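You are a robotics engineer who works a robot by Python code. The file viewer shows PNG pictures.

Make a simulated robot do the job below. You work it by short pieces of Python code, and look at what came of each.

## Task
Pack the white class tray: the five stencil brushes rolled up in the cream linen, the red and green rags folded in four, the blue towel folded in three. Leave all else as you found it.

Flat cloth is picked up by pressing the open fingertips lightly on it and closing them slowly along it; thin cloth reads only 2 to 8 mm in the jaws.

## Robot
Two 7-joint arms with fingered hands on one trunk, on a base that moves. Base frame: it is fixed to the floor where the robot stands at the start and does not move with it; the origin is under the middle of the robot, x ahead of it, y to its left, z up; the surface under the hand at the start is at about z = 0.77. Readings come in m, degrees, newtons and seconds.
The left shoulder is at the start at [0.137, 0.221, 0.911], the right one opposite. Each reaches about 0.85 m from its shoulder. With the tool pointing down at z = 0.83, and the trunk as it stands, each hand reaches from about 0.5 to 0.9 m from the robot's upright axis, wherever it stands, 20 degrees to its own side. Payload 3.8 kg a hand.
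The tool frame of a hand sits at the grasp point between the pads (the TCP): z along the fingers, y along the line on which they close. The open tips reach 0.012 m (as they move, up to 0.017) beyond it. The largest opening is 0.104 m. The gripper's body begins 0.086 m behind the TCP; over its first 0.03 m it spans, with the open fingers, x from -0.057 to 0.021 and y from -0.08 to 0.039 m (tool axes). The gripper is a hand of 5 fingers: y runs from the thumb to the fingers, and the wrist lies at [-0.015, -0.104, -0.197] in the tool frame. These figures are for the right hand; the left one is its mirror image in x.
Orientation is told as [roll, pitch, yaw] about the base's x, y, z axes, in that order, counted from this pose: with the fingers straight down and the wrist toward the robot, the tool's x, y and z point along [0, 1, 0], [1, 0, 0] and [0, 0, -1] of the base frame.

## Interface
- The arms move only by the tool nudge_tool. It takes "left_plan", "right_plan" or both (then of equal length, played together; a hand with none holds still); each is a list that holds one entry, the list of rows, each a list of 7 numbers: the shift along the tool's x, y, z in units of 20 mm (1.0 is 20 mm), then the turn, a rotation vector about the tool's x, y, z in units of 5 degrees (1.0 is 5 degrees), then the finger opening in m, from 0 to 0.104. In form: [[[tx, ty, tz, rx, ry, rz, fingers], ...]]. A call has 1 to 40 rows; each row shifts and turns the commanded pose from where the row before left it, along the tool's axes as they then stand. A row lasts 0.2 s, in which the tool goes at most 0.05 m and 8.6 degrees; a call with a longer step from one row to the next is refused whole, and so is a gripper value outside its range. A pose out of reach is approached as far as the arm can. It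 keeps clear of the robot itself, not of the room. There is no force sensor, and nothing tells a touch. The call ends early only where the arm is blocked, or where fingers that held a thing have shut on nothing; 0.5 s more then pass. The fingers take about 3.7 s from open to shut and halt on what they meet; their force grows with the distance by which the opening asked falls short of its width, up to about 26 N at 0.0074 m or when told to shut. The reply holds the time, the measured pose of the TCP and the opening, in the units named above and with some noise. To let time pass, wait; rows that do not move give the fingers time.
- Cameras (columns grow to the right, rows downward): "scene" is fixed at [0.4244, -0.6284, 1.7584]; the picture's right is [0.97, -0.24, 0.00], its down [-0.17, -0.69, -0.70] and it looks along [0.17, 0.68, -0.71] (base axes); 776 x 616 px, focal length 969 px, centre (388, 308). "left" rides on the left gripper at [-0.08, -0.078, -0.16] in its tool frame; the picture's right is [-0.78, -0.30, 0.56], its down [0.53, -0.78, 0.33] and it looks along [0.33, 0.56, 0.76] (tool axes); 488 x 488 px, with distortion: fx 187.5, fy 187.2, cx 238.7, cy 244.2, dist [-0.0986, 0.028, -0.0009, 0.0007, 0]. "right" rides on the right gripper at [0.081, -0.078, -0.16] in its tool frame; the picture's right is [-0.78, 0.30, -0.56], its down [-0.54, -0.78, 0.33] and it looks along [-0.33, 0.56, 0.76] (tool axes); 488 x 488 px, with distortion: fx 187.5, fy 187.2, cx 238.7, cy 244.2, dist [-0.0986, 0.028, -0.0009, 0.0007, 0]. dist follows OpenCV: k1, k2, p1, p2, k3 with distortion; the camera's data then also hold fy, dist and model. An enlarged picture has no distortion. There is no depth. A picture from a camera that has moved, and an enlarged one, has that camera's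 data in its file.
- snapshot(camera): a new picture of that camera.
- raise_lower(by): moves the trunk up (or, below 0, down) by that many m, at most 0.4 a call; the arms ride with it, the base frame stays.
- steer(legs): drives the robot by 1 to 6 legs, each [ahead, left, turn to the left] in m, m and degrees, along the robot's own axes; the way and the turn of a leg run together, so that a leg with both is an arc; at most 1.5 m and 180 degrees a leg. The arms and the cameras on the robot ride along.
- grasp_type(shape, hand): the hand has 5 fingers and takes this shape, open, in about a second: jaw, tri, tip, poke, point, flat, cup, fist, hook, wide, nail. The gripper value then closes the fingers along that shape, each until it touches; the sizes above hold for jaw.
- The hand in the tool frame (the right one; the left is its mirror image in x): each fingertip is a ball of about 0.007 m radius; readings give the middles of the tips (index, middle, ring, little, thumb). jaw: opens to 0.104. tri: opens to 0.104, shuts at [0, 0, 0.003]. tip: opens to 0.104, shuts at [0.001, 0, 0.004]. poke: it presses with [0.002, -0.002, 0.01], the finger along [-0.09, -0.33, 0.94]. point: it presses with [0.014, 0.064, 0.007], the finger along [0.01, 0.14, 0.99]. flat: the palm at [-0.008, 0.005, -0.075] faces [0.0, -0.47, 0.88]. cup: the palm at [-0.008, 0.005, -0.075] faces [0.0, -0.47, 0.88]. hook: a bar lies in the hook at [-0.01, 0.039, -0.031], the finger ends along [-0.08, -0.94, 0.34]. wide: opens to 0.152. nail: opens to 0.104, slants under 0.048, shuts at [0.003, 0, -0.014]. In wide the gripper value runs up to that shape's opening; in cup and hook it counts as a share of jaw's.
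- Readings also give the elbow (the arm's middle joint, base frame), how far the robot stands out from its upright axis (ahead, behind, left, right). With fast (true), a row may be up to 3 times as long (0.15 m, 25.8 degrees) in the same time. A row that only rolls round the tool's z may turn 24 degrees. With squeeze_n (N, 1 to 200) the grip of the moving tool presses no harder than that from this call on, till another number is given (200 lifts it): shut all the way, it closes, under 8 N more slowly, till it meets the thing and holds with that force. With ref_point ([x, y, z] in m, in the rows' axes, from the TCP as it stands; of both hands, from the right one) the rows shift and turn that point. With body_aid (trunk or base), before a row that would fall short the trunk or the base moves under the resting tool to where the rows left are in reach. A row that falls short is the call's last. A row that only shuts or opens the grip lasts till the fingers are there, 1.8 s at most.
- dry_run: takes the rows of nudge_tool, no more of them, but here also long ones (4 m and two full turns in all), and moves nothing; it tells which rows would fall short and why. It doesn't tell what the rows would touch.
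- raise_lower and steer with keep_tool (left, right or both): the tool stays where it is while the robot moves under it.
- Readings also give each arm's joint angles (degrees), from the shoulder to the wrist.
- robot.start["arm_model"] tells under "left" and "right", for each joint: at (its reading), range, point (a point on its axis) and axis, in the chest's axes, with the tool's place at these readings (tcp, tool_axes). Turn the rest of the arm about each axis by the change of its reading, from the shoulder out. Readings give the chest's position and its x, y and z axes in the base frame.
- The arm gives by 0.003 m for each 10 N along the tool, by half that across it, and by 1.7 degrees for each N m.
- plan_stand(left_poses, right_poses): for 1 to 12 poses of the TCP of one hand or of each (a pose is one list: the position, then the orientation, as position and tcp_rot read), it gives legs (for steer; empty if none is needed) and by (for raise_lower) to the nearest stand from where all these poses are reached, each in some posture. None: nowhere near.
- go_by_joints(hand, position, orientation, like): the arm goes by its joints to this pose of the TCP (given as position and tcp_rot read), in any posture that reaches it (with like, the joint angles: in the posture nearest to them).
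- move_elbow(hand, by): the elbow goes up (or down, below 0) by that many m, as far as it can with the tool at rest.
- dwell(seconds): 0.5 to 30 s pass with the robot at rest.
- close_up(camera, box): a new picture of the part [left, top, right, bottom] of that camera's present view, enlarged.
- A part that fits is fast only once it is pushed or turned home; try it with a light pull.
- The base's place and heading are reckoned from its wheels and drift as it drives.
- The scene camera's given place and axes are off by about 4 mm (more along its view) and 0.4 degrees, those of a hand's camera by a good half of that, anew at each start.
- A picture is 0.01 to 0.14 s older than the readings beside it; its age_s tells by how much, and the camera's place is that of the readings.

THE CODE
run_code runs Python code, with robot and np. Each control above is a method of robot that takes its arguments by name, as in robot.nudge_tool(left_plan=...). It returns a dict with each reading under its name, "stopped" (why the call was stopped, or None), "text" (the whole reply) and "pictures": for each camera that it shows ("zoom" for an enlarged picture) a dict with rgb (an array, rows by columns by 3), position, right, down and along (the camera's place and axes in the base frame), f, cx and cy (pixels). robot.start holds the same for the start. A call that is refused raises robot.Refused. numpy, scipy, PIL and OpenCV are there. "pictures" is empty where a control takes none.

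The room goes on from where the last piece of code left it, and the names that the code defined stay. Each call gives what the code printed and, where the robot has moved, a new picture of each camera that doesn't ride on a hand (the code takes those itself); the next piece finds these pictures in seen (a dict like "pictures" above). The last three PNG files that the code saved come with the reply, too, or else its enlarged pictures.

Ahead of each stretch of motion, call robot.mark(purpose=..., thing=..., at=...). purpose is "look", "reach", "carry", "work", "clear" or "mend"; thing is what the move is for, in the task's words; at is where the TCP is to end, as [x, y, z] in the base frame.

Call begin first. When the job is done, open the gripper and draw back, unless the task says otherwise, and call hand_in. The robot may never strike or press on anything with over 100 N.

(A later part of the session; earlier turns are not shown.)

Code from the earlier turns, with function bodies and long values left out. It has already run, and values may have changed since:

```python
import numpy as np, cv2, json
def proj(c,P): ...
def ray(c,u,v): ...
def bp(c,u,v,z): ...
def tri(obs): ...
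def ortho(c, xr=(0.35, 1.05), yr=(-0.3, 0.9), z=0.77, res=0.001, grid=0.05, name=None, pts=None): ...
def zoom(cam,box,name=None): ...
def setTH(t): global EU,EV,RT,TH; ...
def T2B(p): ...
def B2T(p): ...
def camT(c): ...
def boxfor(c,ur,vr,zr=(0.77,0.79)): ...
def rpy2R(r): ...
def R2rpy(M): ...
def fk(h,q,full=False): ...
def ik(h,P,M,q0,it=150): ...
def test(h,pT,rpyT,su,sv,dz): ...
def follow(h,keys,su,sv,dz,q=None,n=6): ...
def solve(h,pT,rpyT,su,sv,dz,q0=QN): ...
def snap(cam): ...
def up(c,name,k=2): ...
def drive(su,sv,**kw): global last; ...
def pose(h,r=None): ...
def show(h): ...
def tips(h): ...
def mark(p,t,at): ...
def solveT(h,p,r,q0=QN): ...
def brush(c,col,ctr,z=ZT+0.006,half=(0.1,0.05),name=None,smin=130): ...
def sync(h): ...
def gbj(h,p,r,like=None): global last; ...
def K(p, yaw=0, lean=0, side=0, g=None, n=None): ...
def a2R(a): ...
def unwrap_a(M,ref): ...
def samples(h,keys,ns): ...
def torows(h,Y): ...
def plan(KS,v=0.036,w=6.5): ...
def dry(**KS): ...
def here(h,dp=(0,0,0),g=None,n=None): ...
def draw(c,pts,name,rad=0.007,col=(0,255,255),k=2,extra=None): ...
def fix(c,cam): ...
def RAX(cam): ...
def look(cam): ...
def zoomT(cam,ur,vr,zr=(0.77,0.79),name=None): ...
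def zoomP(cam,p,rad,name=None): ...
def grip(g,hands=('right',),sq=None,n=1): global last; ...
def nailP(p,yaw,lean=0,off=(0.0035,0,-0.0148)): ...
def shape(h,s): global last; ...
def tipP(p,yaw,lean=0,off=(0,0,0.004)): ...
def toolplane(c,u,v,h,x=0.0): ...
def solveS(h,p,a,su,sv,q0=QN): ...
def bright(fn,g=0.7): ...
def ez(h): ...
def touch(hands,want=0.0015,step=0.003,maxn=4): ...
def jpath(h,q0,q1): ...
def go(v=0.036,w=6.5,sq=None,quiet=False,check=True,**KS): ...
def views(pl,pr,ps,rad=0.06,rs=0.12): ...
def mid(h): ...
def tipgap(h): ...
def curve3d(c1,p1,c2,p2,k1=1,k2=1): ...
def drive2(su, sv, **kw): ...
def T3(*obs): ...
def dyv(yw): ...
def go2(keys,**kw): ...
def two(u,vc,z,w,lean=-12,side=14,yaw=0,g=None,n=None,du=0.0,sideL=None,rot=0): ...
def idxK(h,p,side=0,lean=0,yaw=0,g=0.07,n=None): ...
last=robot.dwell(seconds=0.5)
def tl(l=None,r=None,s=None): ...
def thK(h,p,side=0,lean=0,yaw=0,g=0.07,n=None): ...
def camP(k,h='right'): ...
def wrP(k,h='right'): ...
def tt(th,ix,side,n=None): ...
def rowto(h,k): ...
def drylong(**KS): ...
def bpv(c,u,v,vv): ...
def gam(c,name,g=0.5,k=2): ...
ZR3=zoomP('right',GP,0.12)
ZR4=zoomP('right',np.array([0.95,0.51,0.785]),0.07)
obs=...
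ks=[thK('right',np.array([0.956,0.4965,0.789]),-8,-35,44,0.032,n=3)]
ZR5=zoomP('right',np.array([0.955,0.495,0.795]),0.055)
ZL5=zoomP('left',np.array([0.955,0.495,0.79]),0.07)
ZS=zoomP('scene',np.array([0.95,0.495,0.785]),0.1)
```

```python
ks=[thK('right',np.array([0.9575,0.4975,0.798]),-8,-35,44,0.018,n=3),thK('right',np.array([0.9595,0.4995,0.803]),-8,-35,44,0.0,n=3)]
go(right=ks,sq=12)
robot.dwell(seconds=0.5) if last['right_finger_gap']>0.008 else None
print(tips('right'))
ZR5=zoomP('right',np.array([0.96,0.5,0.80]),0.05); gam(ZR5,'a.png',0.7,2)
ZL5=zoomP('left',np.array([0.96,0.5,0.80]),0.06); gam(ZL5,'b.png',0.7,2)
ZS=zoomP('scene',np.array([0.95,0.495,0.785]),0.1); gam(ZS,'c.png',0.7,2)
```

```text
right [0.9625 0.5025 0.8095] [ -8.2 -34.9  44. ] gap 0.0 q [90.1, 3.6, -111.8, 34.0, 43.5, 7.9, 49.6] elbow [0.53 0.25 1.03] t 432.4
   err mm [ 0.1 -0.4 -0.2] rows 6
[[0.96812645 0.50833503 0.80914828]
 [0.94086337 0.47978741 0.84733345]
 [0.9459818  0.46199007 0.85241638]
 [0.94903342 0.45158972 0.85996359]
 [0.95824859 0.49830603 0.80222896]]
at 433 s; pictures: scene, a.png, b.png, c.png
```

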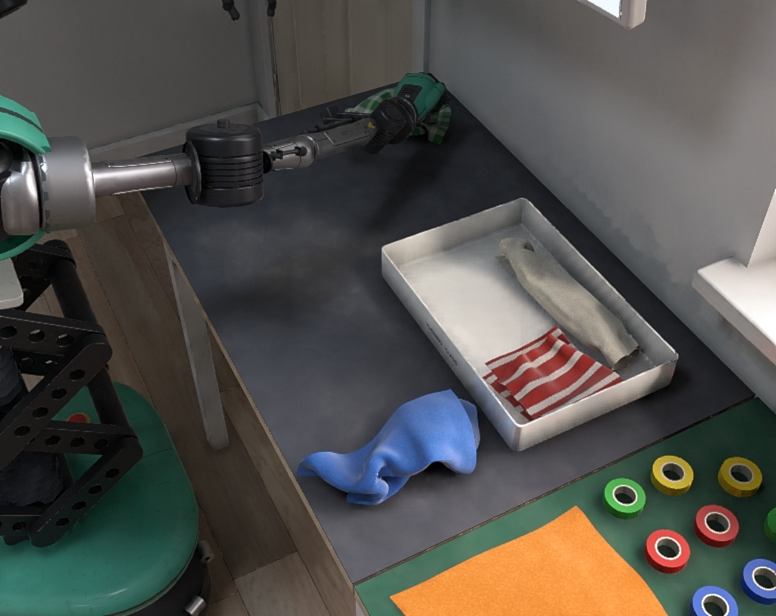

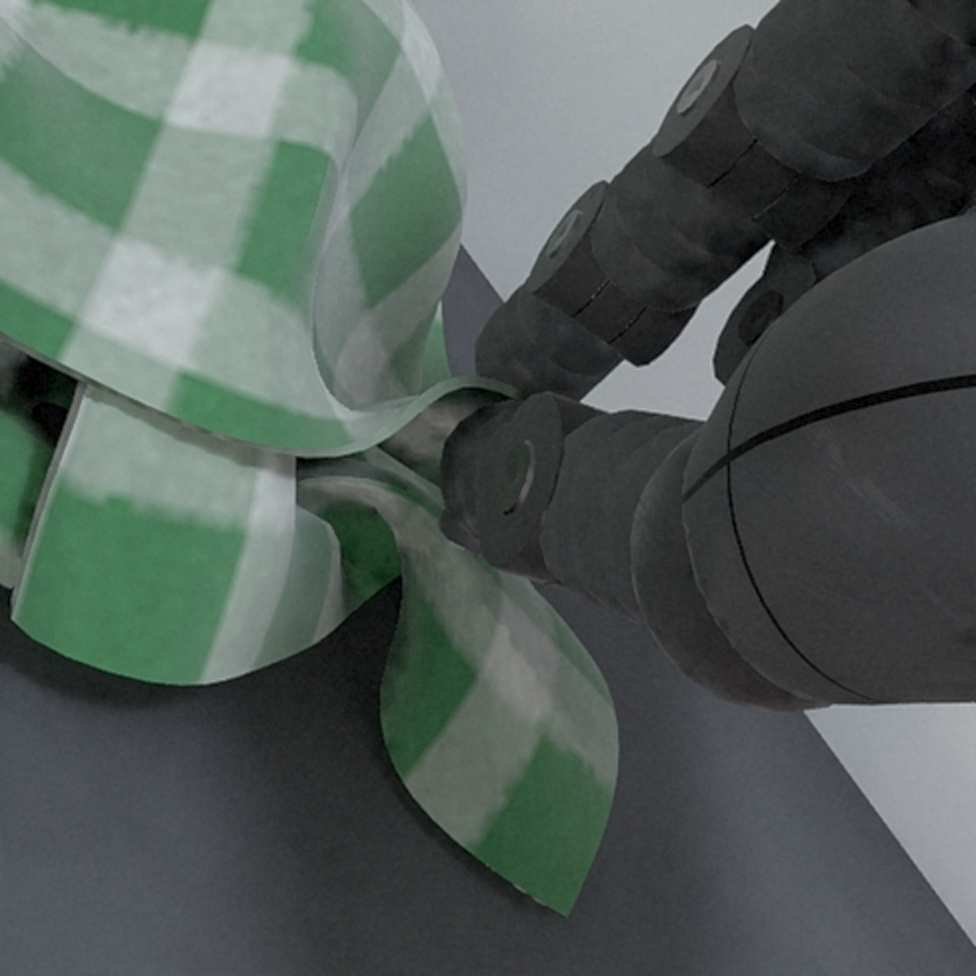

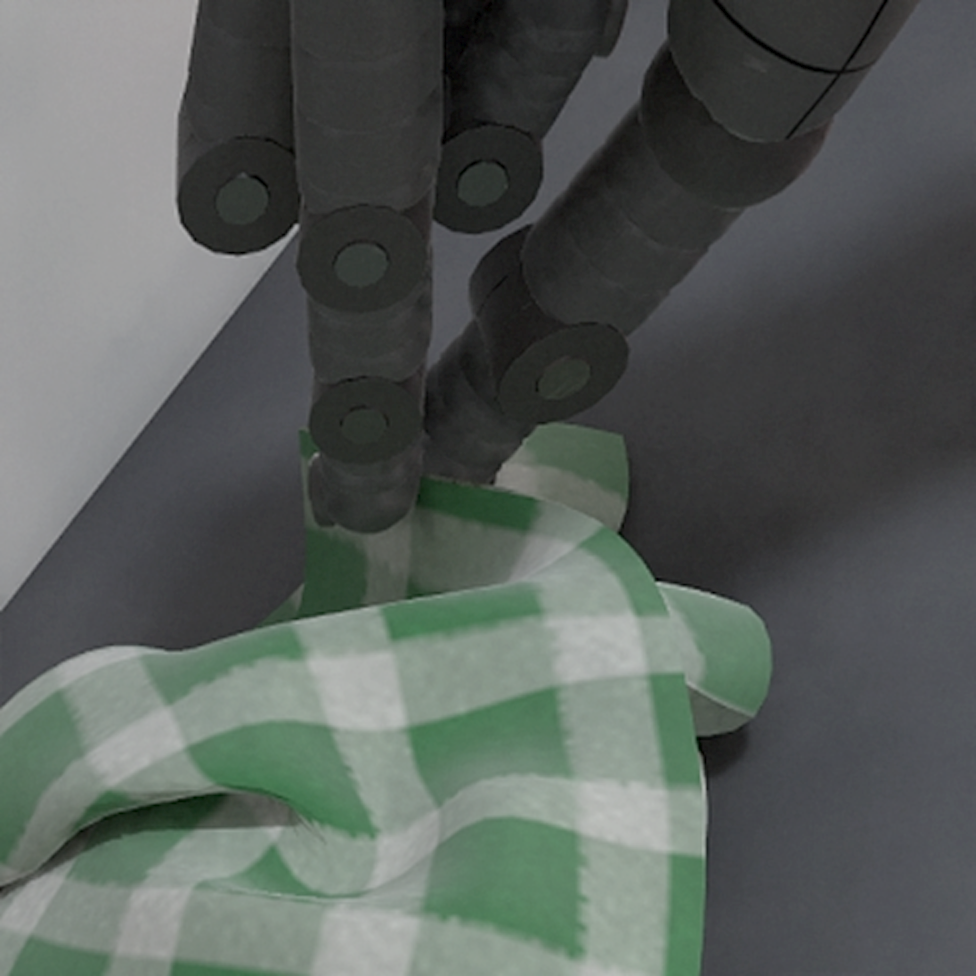

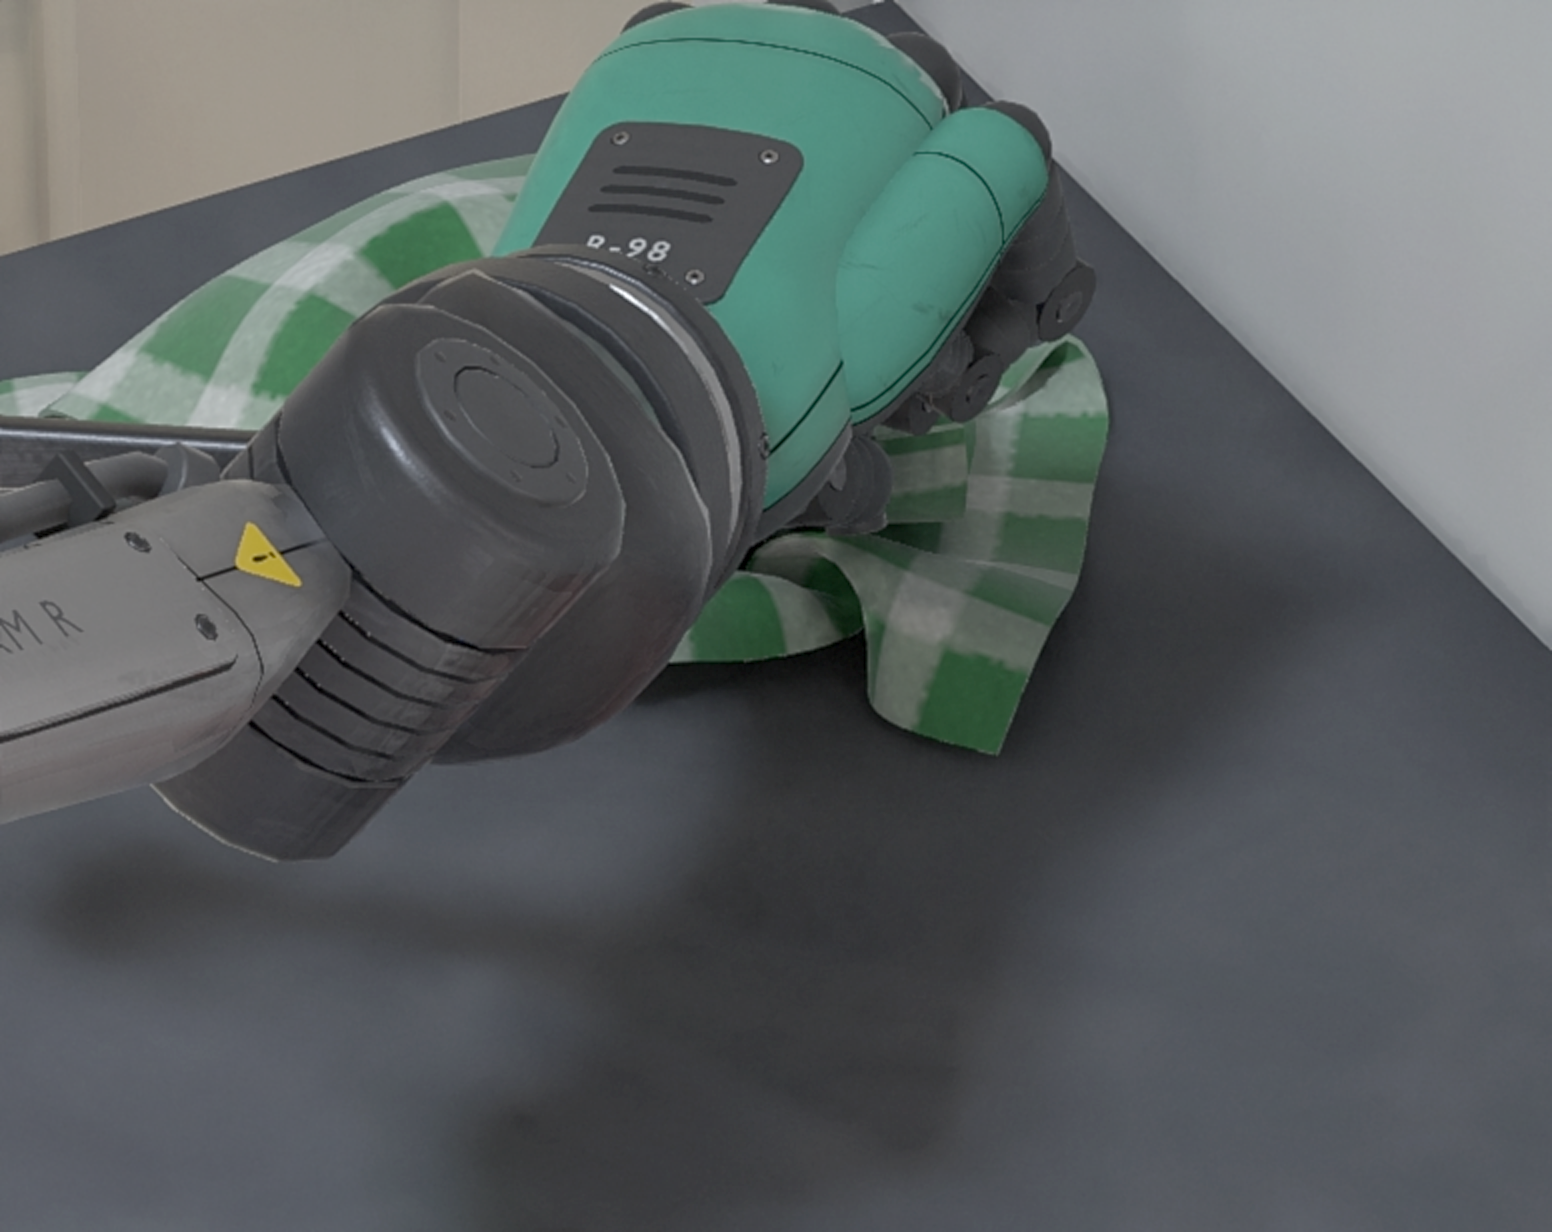

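```python
mark('carry','green rag',[0.85,0.44,0.93])
go(right=[K([0.955,0.495,0.84],yaw=40,lean=-33,side=-6,g=0,n=3),K([0.85,0.44,0.93],yaw=18,lean=-25,side=0,g=0,n=7)],
   left=[K([0.765,0.755,0.905],yaw=-26,lean=-14,side=-5,g=0.04,n=3),K([0.775,0.675,0.86],yaw=-15,lean=-30,side=-5,g=0.035,n=7)],sq=12)
ZR5=zoomP('right',np.array([0.89,0.55,0.83]),0.17); gam(ZR5,'a.png',0.7,2)
ZL5=zoomP('left',np.array([0.89,0.55,0.83]),0.17); gam(ZL5,'b.png',0.7,2)
ZS=zoomP('scene',np.array([0.89,0.53,0.85]),0.17); gam(ZS,'c.png',0.7,2)
```

```text
right [0.8501 0.4403 0.9296] [ -0.1 -25.   18.2] gap 0.0 q [96.8, 34.1, -89.5, 95.7, 32.5, -49.1, 65.2] elbow [0.5  0.1  1.08] t 436.1
   err mm [ 0.1  0.3 -0.4] rows 10
left [0.7753 0.6757 0.8598] [ -5.  -30.1 -15. ] gap 0.0357 q [21.9, 48.8, -14.9, 115.4, 36.9, -39.4, 20.7] elbow [0.31 0.89 0.91] t 436.1
   err mm [ 0.3  0.7 -0.2] rows 10
at 437 s; pictures: scene, a.png, b.png, c.png
```

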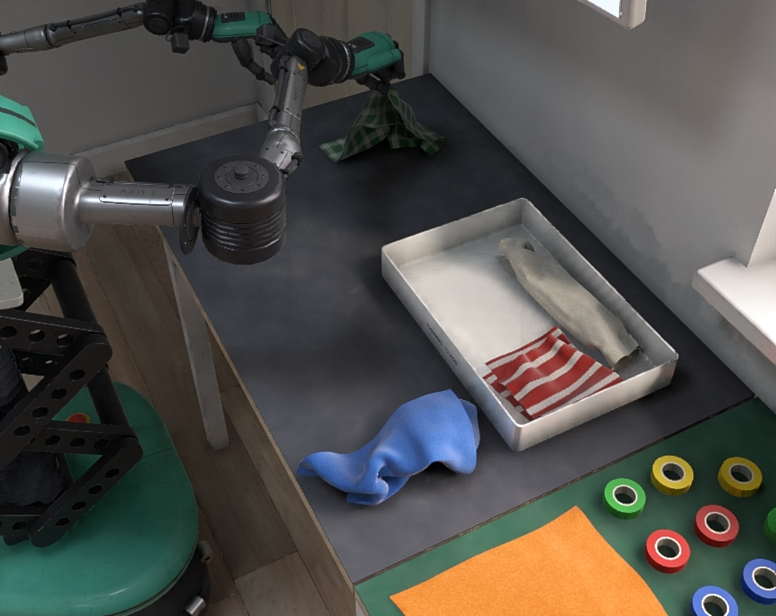

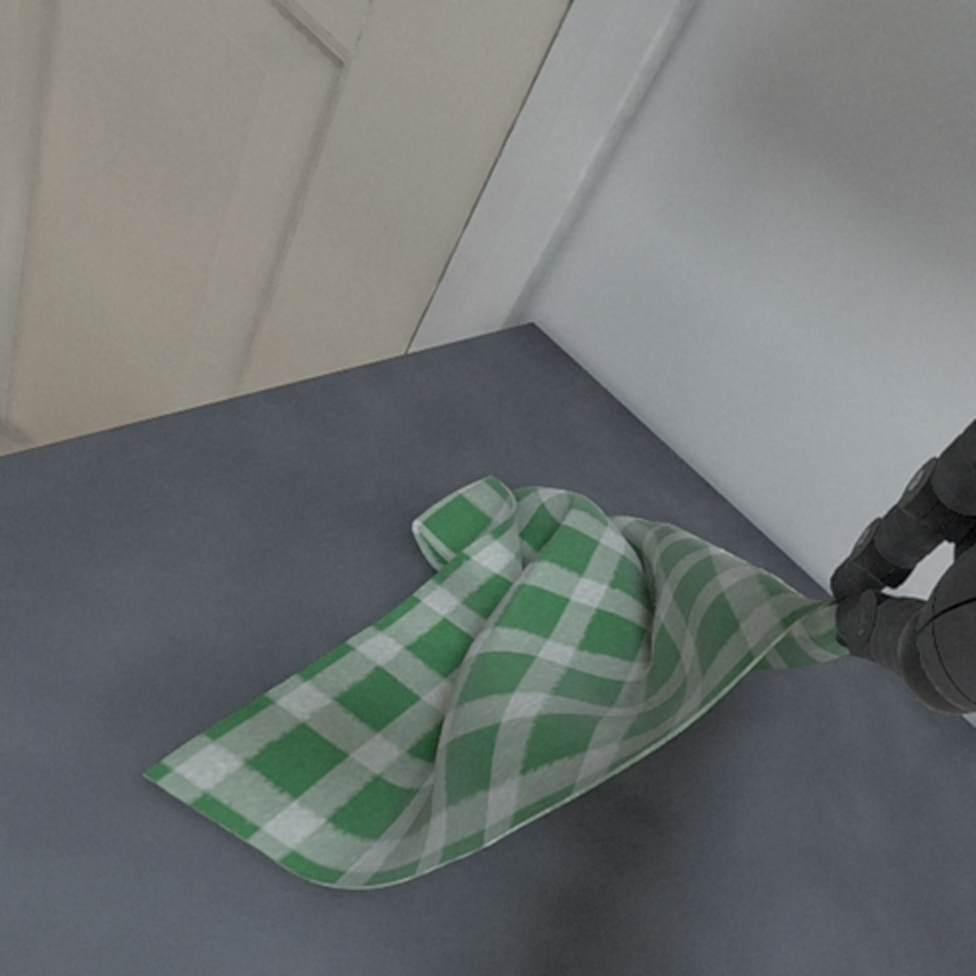

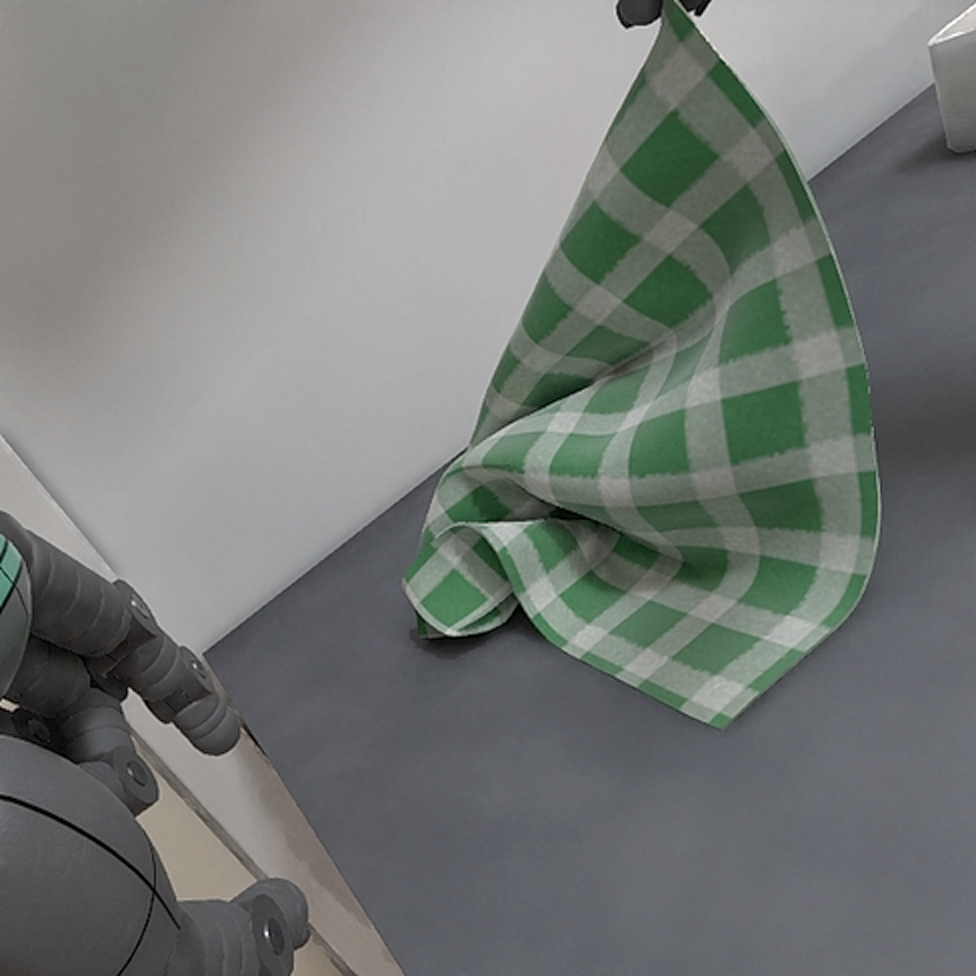

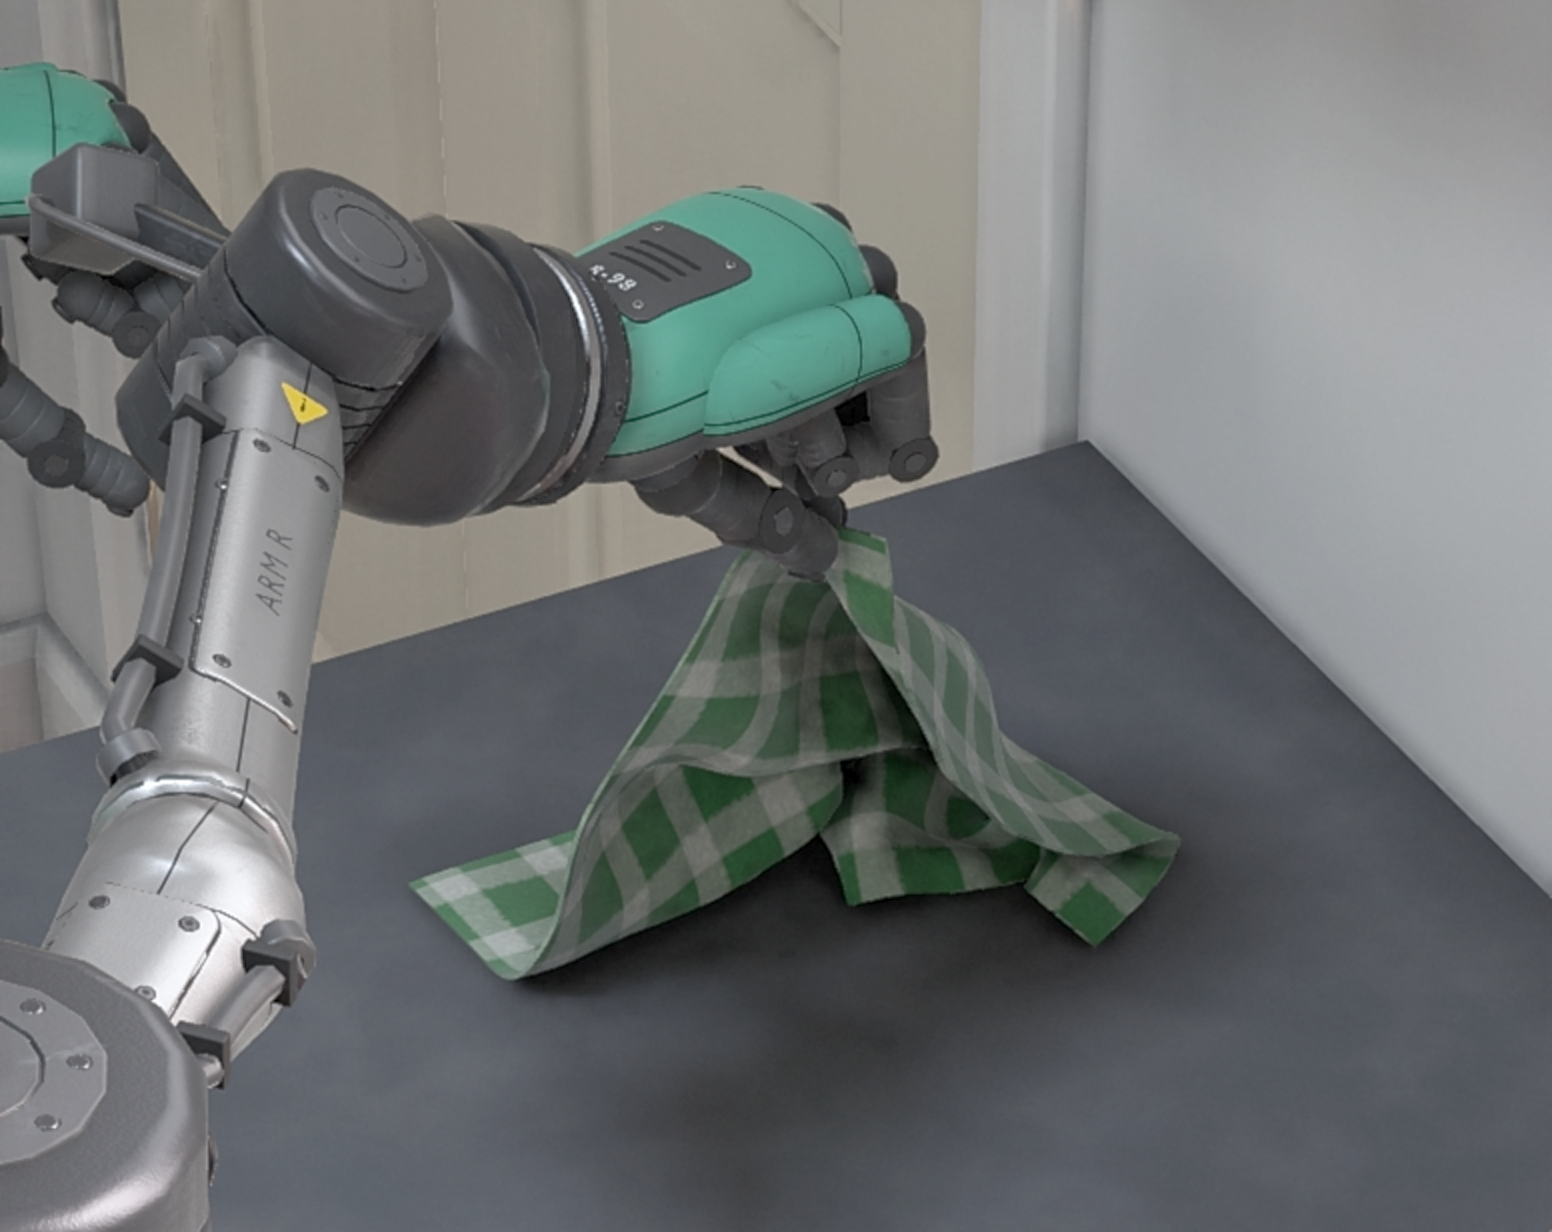

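```python
kr=K([0.82,0.50,1.08],yaw=8,lean=-22,side=0,g=0)
kl0=K([0.73,0.60,0.87],yaw=30,lean=-25,side=-25,g=0.04)
kl1=K([0.80,0.54,0.85],yaw=55,lean=-25,side=-40,g=0.04)
drylong(right=[kr],left=[kl0])
drylong(right=[kr,kr],left=[kl0,kl1])
for k,h in [(kr,'right'),(kl0,'left'),(kl1,'left')]:
    print(h,'wr',np.round(wrP(k,h),3),'cam',np.round(camP(k,h),3), solveT(h,k['p'],k['a']))
```

```text
every row is in reach
every row is in reach
right wr [0.654 0.461 1.224] cam [0.678 0.562 1.199] (array([108.,  19., -78.,  90.,  44., -77.,  63.]), 0, 38, array([0.53, 0.17, 1.14]))
left wr [0.537 0.6   0.982] cam [0.606 0.522 0.999] (array([ 34.,  42., -43., 129., -10., -79.,  88.]), 0, 15, array([0.36, 0.86, 0.89]))
left wr [0.599 0.493 0.934] cam [0.684 0.445 0.975] (array([ 30.,   6., -37., 104., -45., -75.,  96.]), 0, 29, array([0.36, 0.69, 0.83]))
at 437 s; pictures: scene
```

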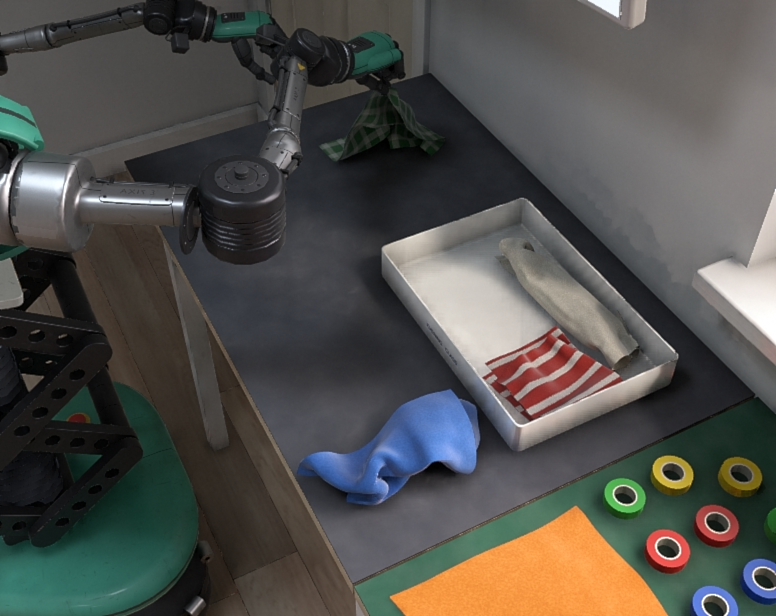

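```python
mark('carry','green rag',[0.84,0.49,1.08])
kr=K([0.84,0.49,1.08],yaw=6,lean=-22,side=0,g=0,n=9)
kl0=K([0.755,0.625,0.86],yaw=22,lean=-25,side=-22,g=0.04,n=9)
go(right=[kr],left=[kl0],sq=12)
def V3(p,r=0.18,rs=0.2,g=0.7):
    global ZR5,ZL5,ZS
    p=np.array(p)
    ZR5=zoomP('right',p,r); gam(ZR5,'a.png',g,2)
    ZL5=zoomP('left',p,r); gam(ZL5,'b.png',g,2)
    ZS=zoomP('scene',p,rs); gam(ZS,'c.png',g,2)
V3([0.84,0.5,0.90])
```

```text
right [0.8398 0.4903 1.0802] [ -0.1 -22.    6.1] gap 0.0 q [111.9, 18.6, -82.4, 85.3, 46.8, -73.3, 64.7] elbow [0.52 0.17 1.15] t 438.8
   err mm [-0.2  0.3  0.2] rows 9
left [0.7547 0.6259 0.8604] [-21.9 -25.1  21.8] gap 0.0394 q [17.2, 20.5, -15.8, 124.5, -6.7, -64.2, 51.5] elbow [0.3  0.77 0.83] t 438.8
   err mm [-0.3  0.9  0.4] rows 9
at 442 s; pictures: scene, a.png, b.png, c.png
```

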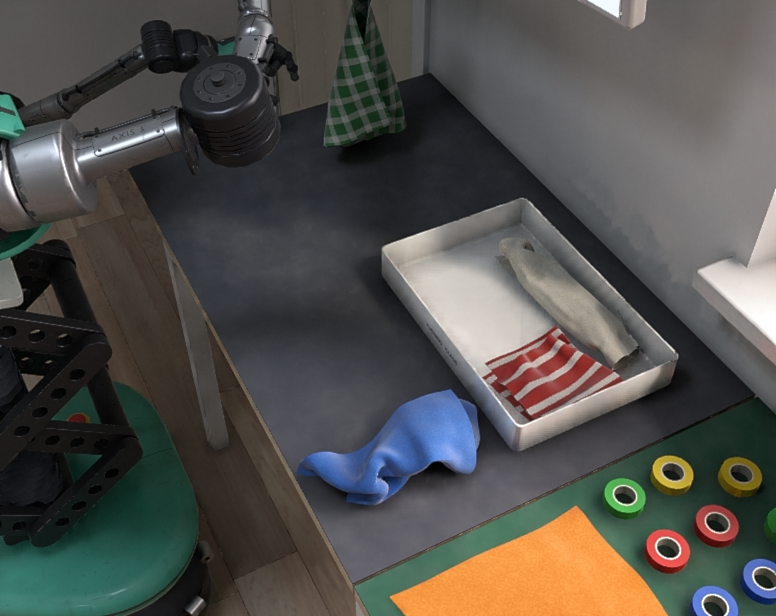

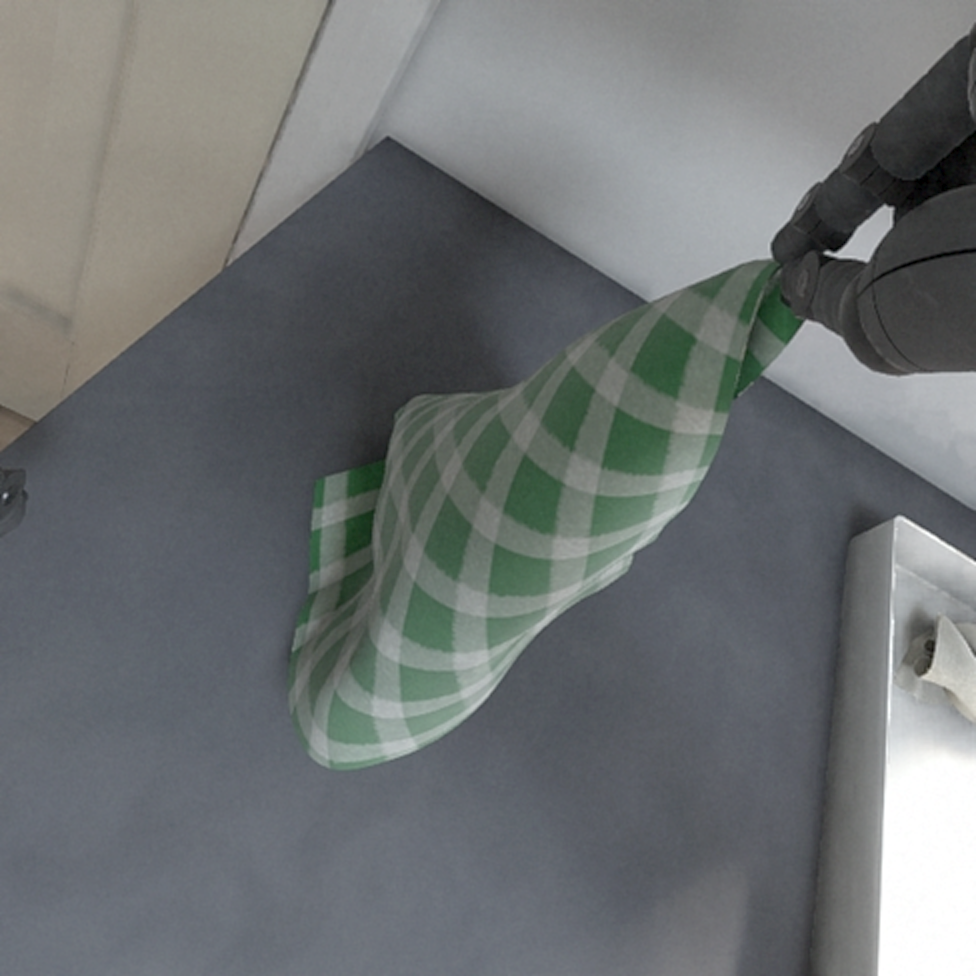

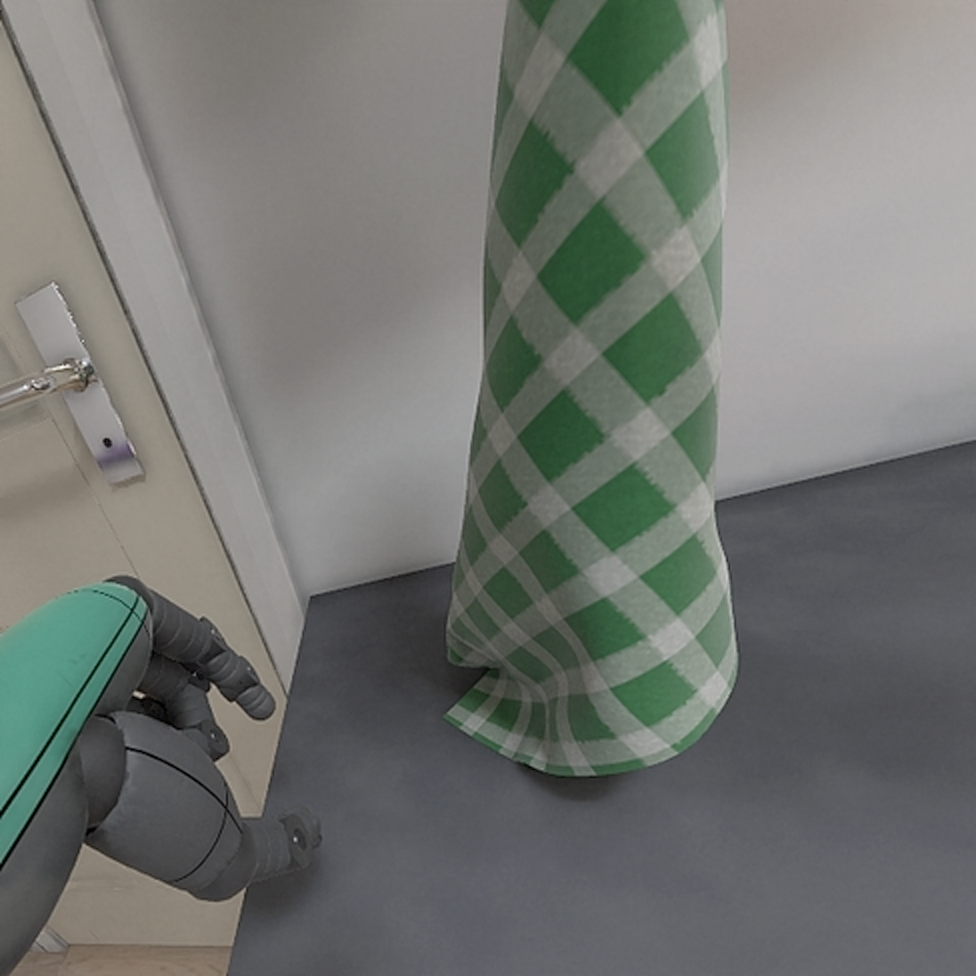

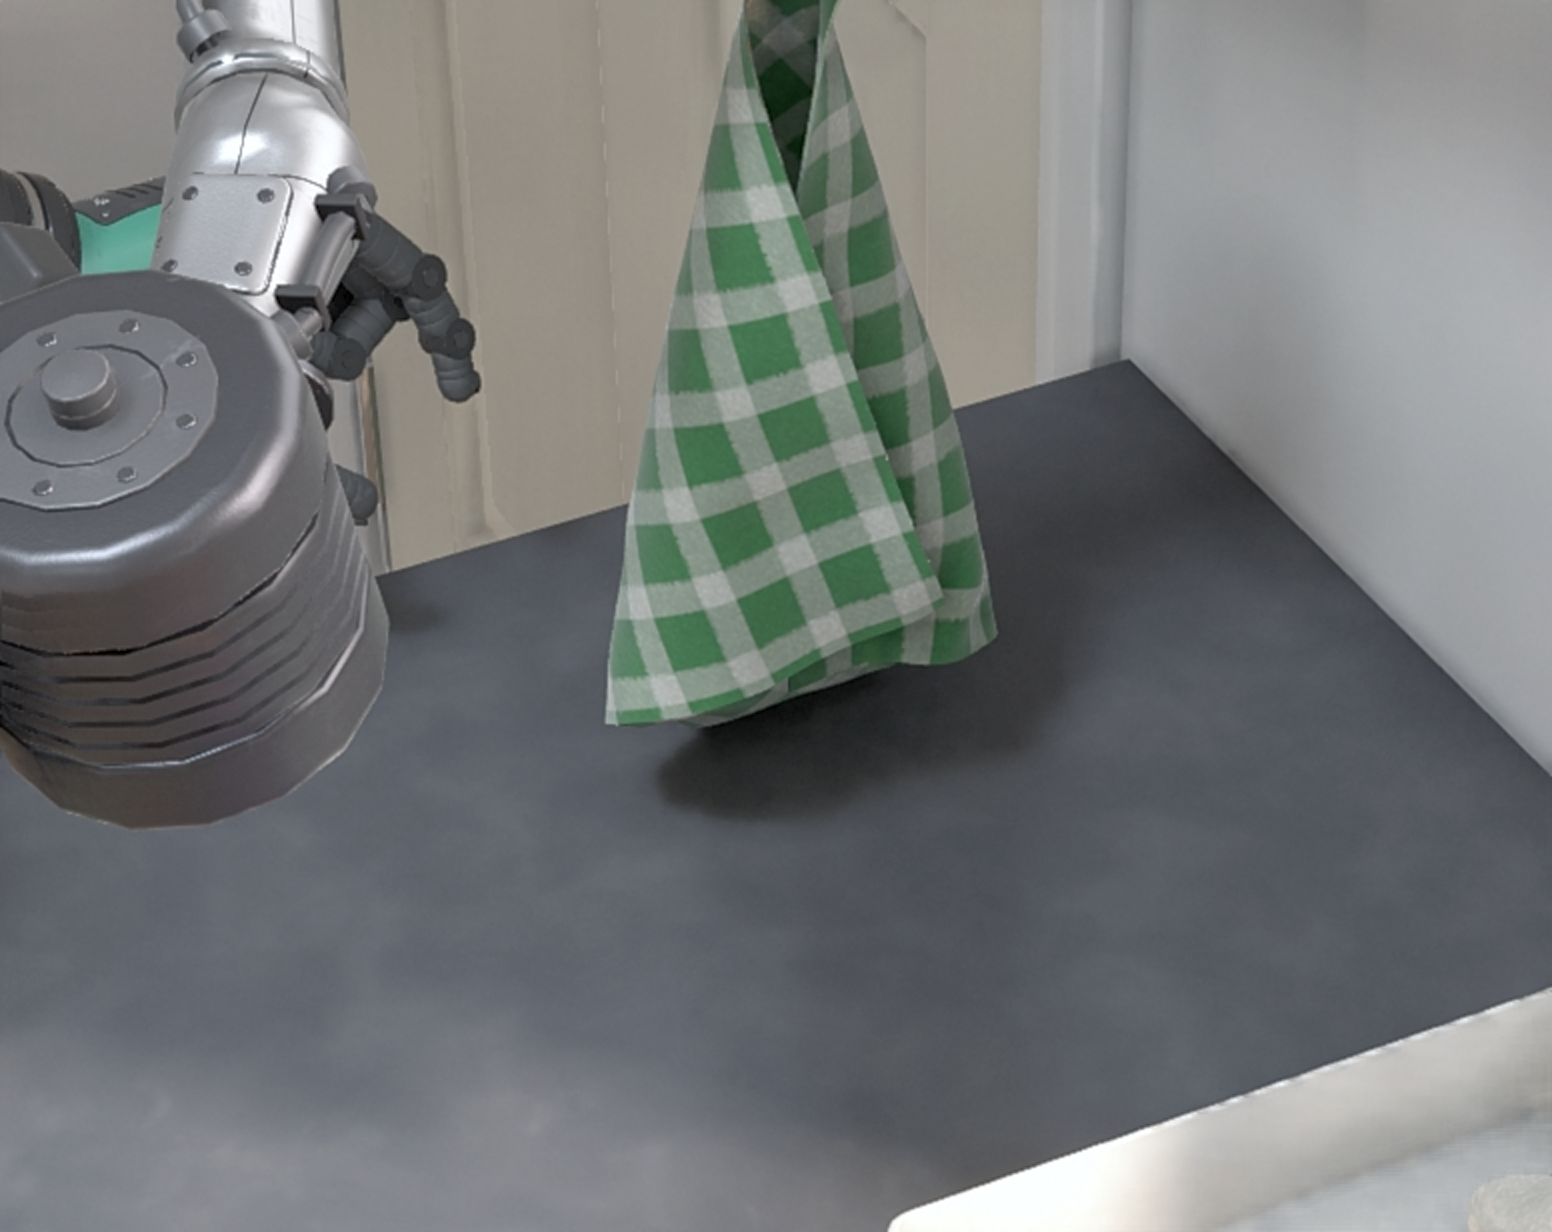

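```python
print('B',T3((ZS,942,600,2),(ZR5,633,555,2)))
print('D',T3((ZL5,443,714,2),(ZR5,317,480,2)))
print('front',T3((ZS,612,722,2),(ZR5,400,758,2)))
kr=K([0.75,0.44,1.125],yaw=90,lean=-22,side=0,g=0)
kl0=K([0.80,0.62,0.90],yaw=-15,lean=-10,side=-50,g=0.035)
kl1=K([0.815,0.48,0.89],yaw=-20,lean=-10,side=-55,g=0.035)
drylong(right=[kr,kr],left=[kl0,kl1])
for k,h in [(kr,'right'),(kl0,'left'),(kl1,'left')]:
    print(h,'wr',np.round(wrP(k,h),3),'cam',np.round(camP(k,h),3), solveT(h,k['p'],k['a']))
```

```text
B (array([0.8528, 0.4235, 0.8749]), array([0.0072, 0.0072]))
D (array([0.848 , 0.5604, 0.7873]), array([0.0039, 0.0039]))
front (array([0.7644, 0.4709, 0.8315]), array([0.0009, 0.0009]))
every row is in reach
right wr [0.765 0.27  1.269] cam [0.669 0.308 1.244] (array([ 95.,  23., -45.,  67., 110., -85., -43.]), 0, 30, array([0.52, 0.14, 1.09]))
left wr [0.723 0.807 0.995] cam [0.716 0.715 1.049] (array([ 47.,  39., -21.,  83.,  94., -59.,   4.]), 0, 56, array([0.41, 0.85, 0.92]))
left wr [0.76  0.681 0.971] cam [0.746 0.595 1.032] (array([ 55.,  24., -31.,  74.,  90., -54.,   5.]), 0, 47, array([0.45, 0.78, 0.92]))
at 446 s; pictures: scene
```

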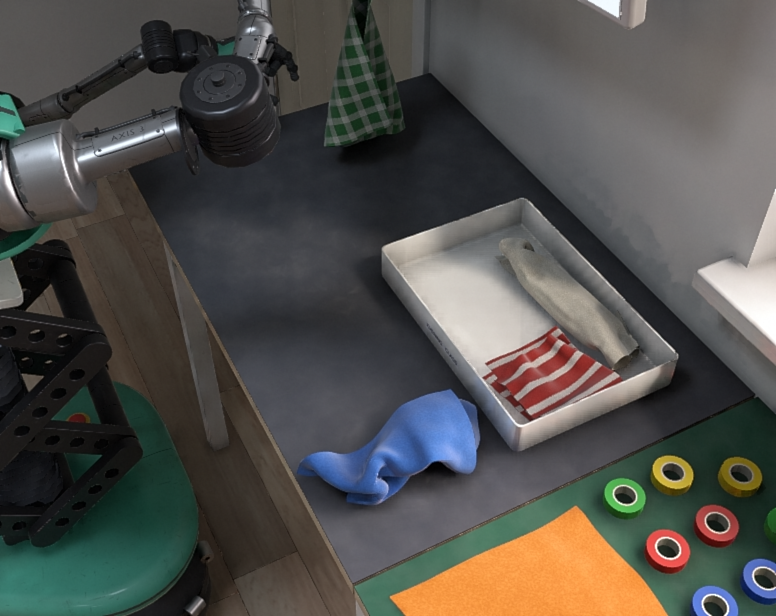

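```python
for p,a in [([0.70,0.52,1.12],[0,-15,-10]),([0.70,0.52,1.12],[0,-15,-25]),([0.70,0.52,1.12],[0,-5,-35]),([0.72,0.56,1.12],[0,-15,-20]),([0.82,0.48,0.98],[0,-10,-25]),([0.92,0.40,0.84],[0,-10,-15]),([0.90,0.30,0.84],[10,-10,10])]:
    k=K(p,yaw=a[2],lean=a[1],side=a[0],g=0)
    print(p,a,'wr',np.round(wrP(k,'right'),3),'cam',np.round(camP(k,'right'),3), solveT('right',k['p'],k['a'],np.array([111.9, 18.6, -82.4, 85.3, 46.8, -73.3, 64.7])))
V3([0.84,0.49,0.88],0.14,0.14)
```

```text
[0.7, 0.52, 1.12] [0, -15, -10] wr [0.548 0.532 1.283] cam [0.599 0.62  1.254] (array([135.,  11., -92.,  95.,  71., -94.,  91.]), 0, 21, array([0.49, 0.21, 1.26]))
[0.7, 0.52, 1.12] [0, -15, -25] wr [0.556 0.57  1.283] cam [0.628 0.643 1.254] (array([ 140.,    3.,  -98.,   87.,   79., -100.,  101.]), 0, 15, array([0.47, 0.25, 1.28]))
[0.7, 0.52, 1.12] [0, -5, -35] wr [0.592 0.577 1.307] cam [0.671 0.639 1.273] (array([ 141.,   -1., -100.,   75.,   90., -103.,  102.]), 0, 12, array([0.47, 0.27, 1.28]))
[0.72, 0.56, 1.12] [0, -15, -20] wr [0.573 0.598 1.283] cam [0.638 0.676 1.254] (array([136.,  -3., -96.,  77.,  74., -97.,  95.]), 0, 18, array([0.48, 0.28, 1.26]))
[0.82, 0.48, 0.98] [0, -10, -25] wr [0.69  0.524 1.156] cam [0.759 0.598 1.124] (array([112.,   6., -95.,  73.,  55., -91.,  91.]), 0, 24, array([0.53, 0.23, 1.15]))
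[0.92, 0.4, 0.84] [0, -10, -15] wr [0.784 0.421 1.016] cam [0.84  0.505 0.984] (array([ 85.,  10., -75.,  56.,  28., -68.,  67.]), 0, 33, array([0.53, 0.21, 1.02]))
[0.9, 0.3, 0.84] [10, -10, 10] wr [0.775 0.228 1.01 ] cam [0.786 0.333 0.995] (array([ 78.,  37., -68.,  72.,  59., -45.,  28.]), 0, 60, array([0.48, 0.08, 1.01]))
at 447 s; pictures: a.png, b.png, c.png
```

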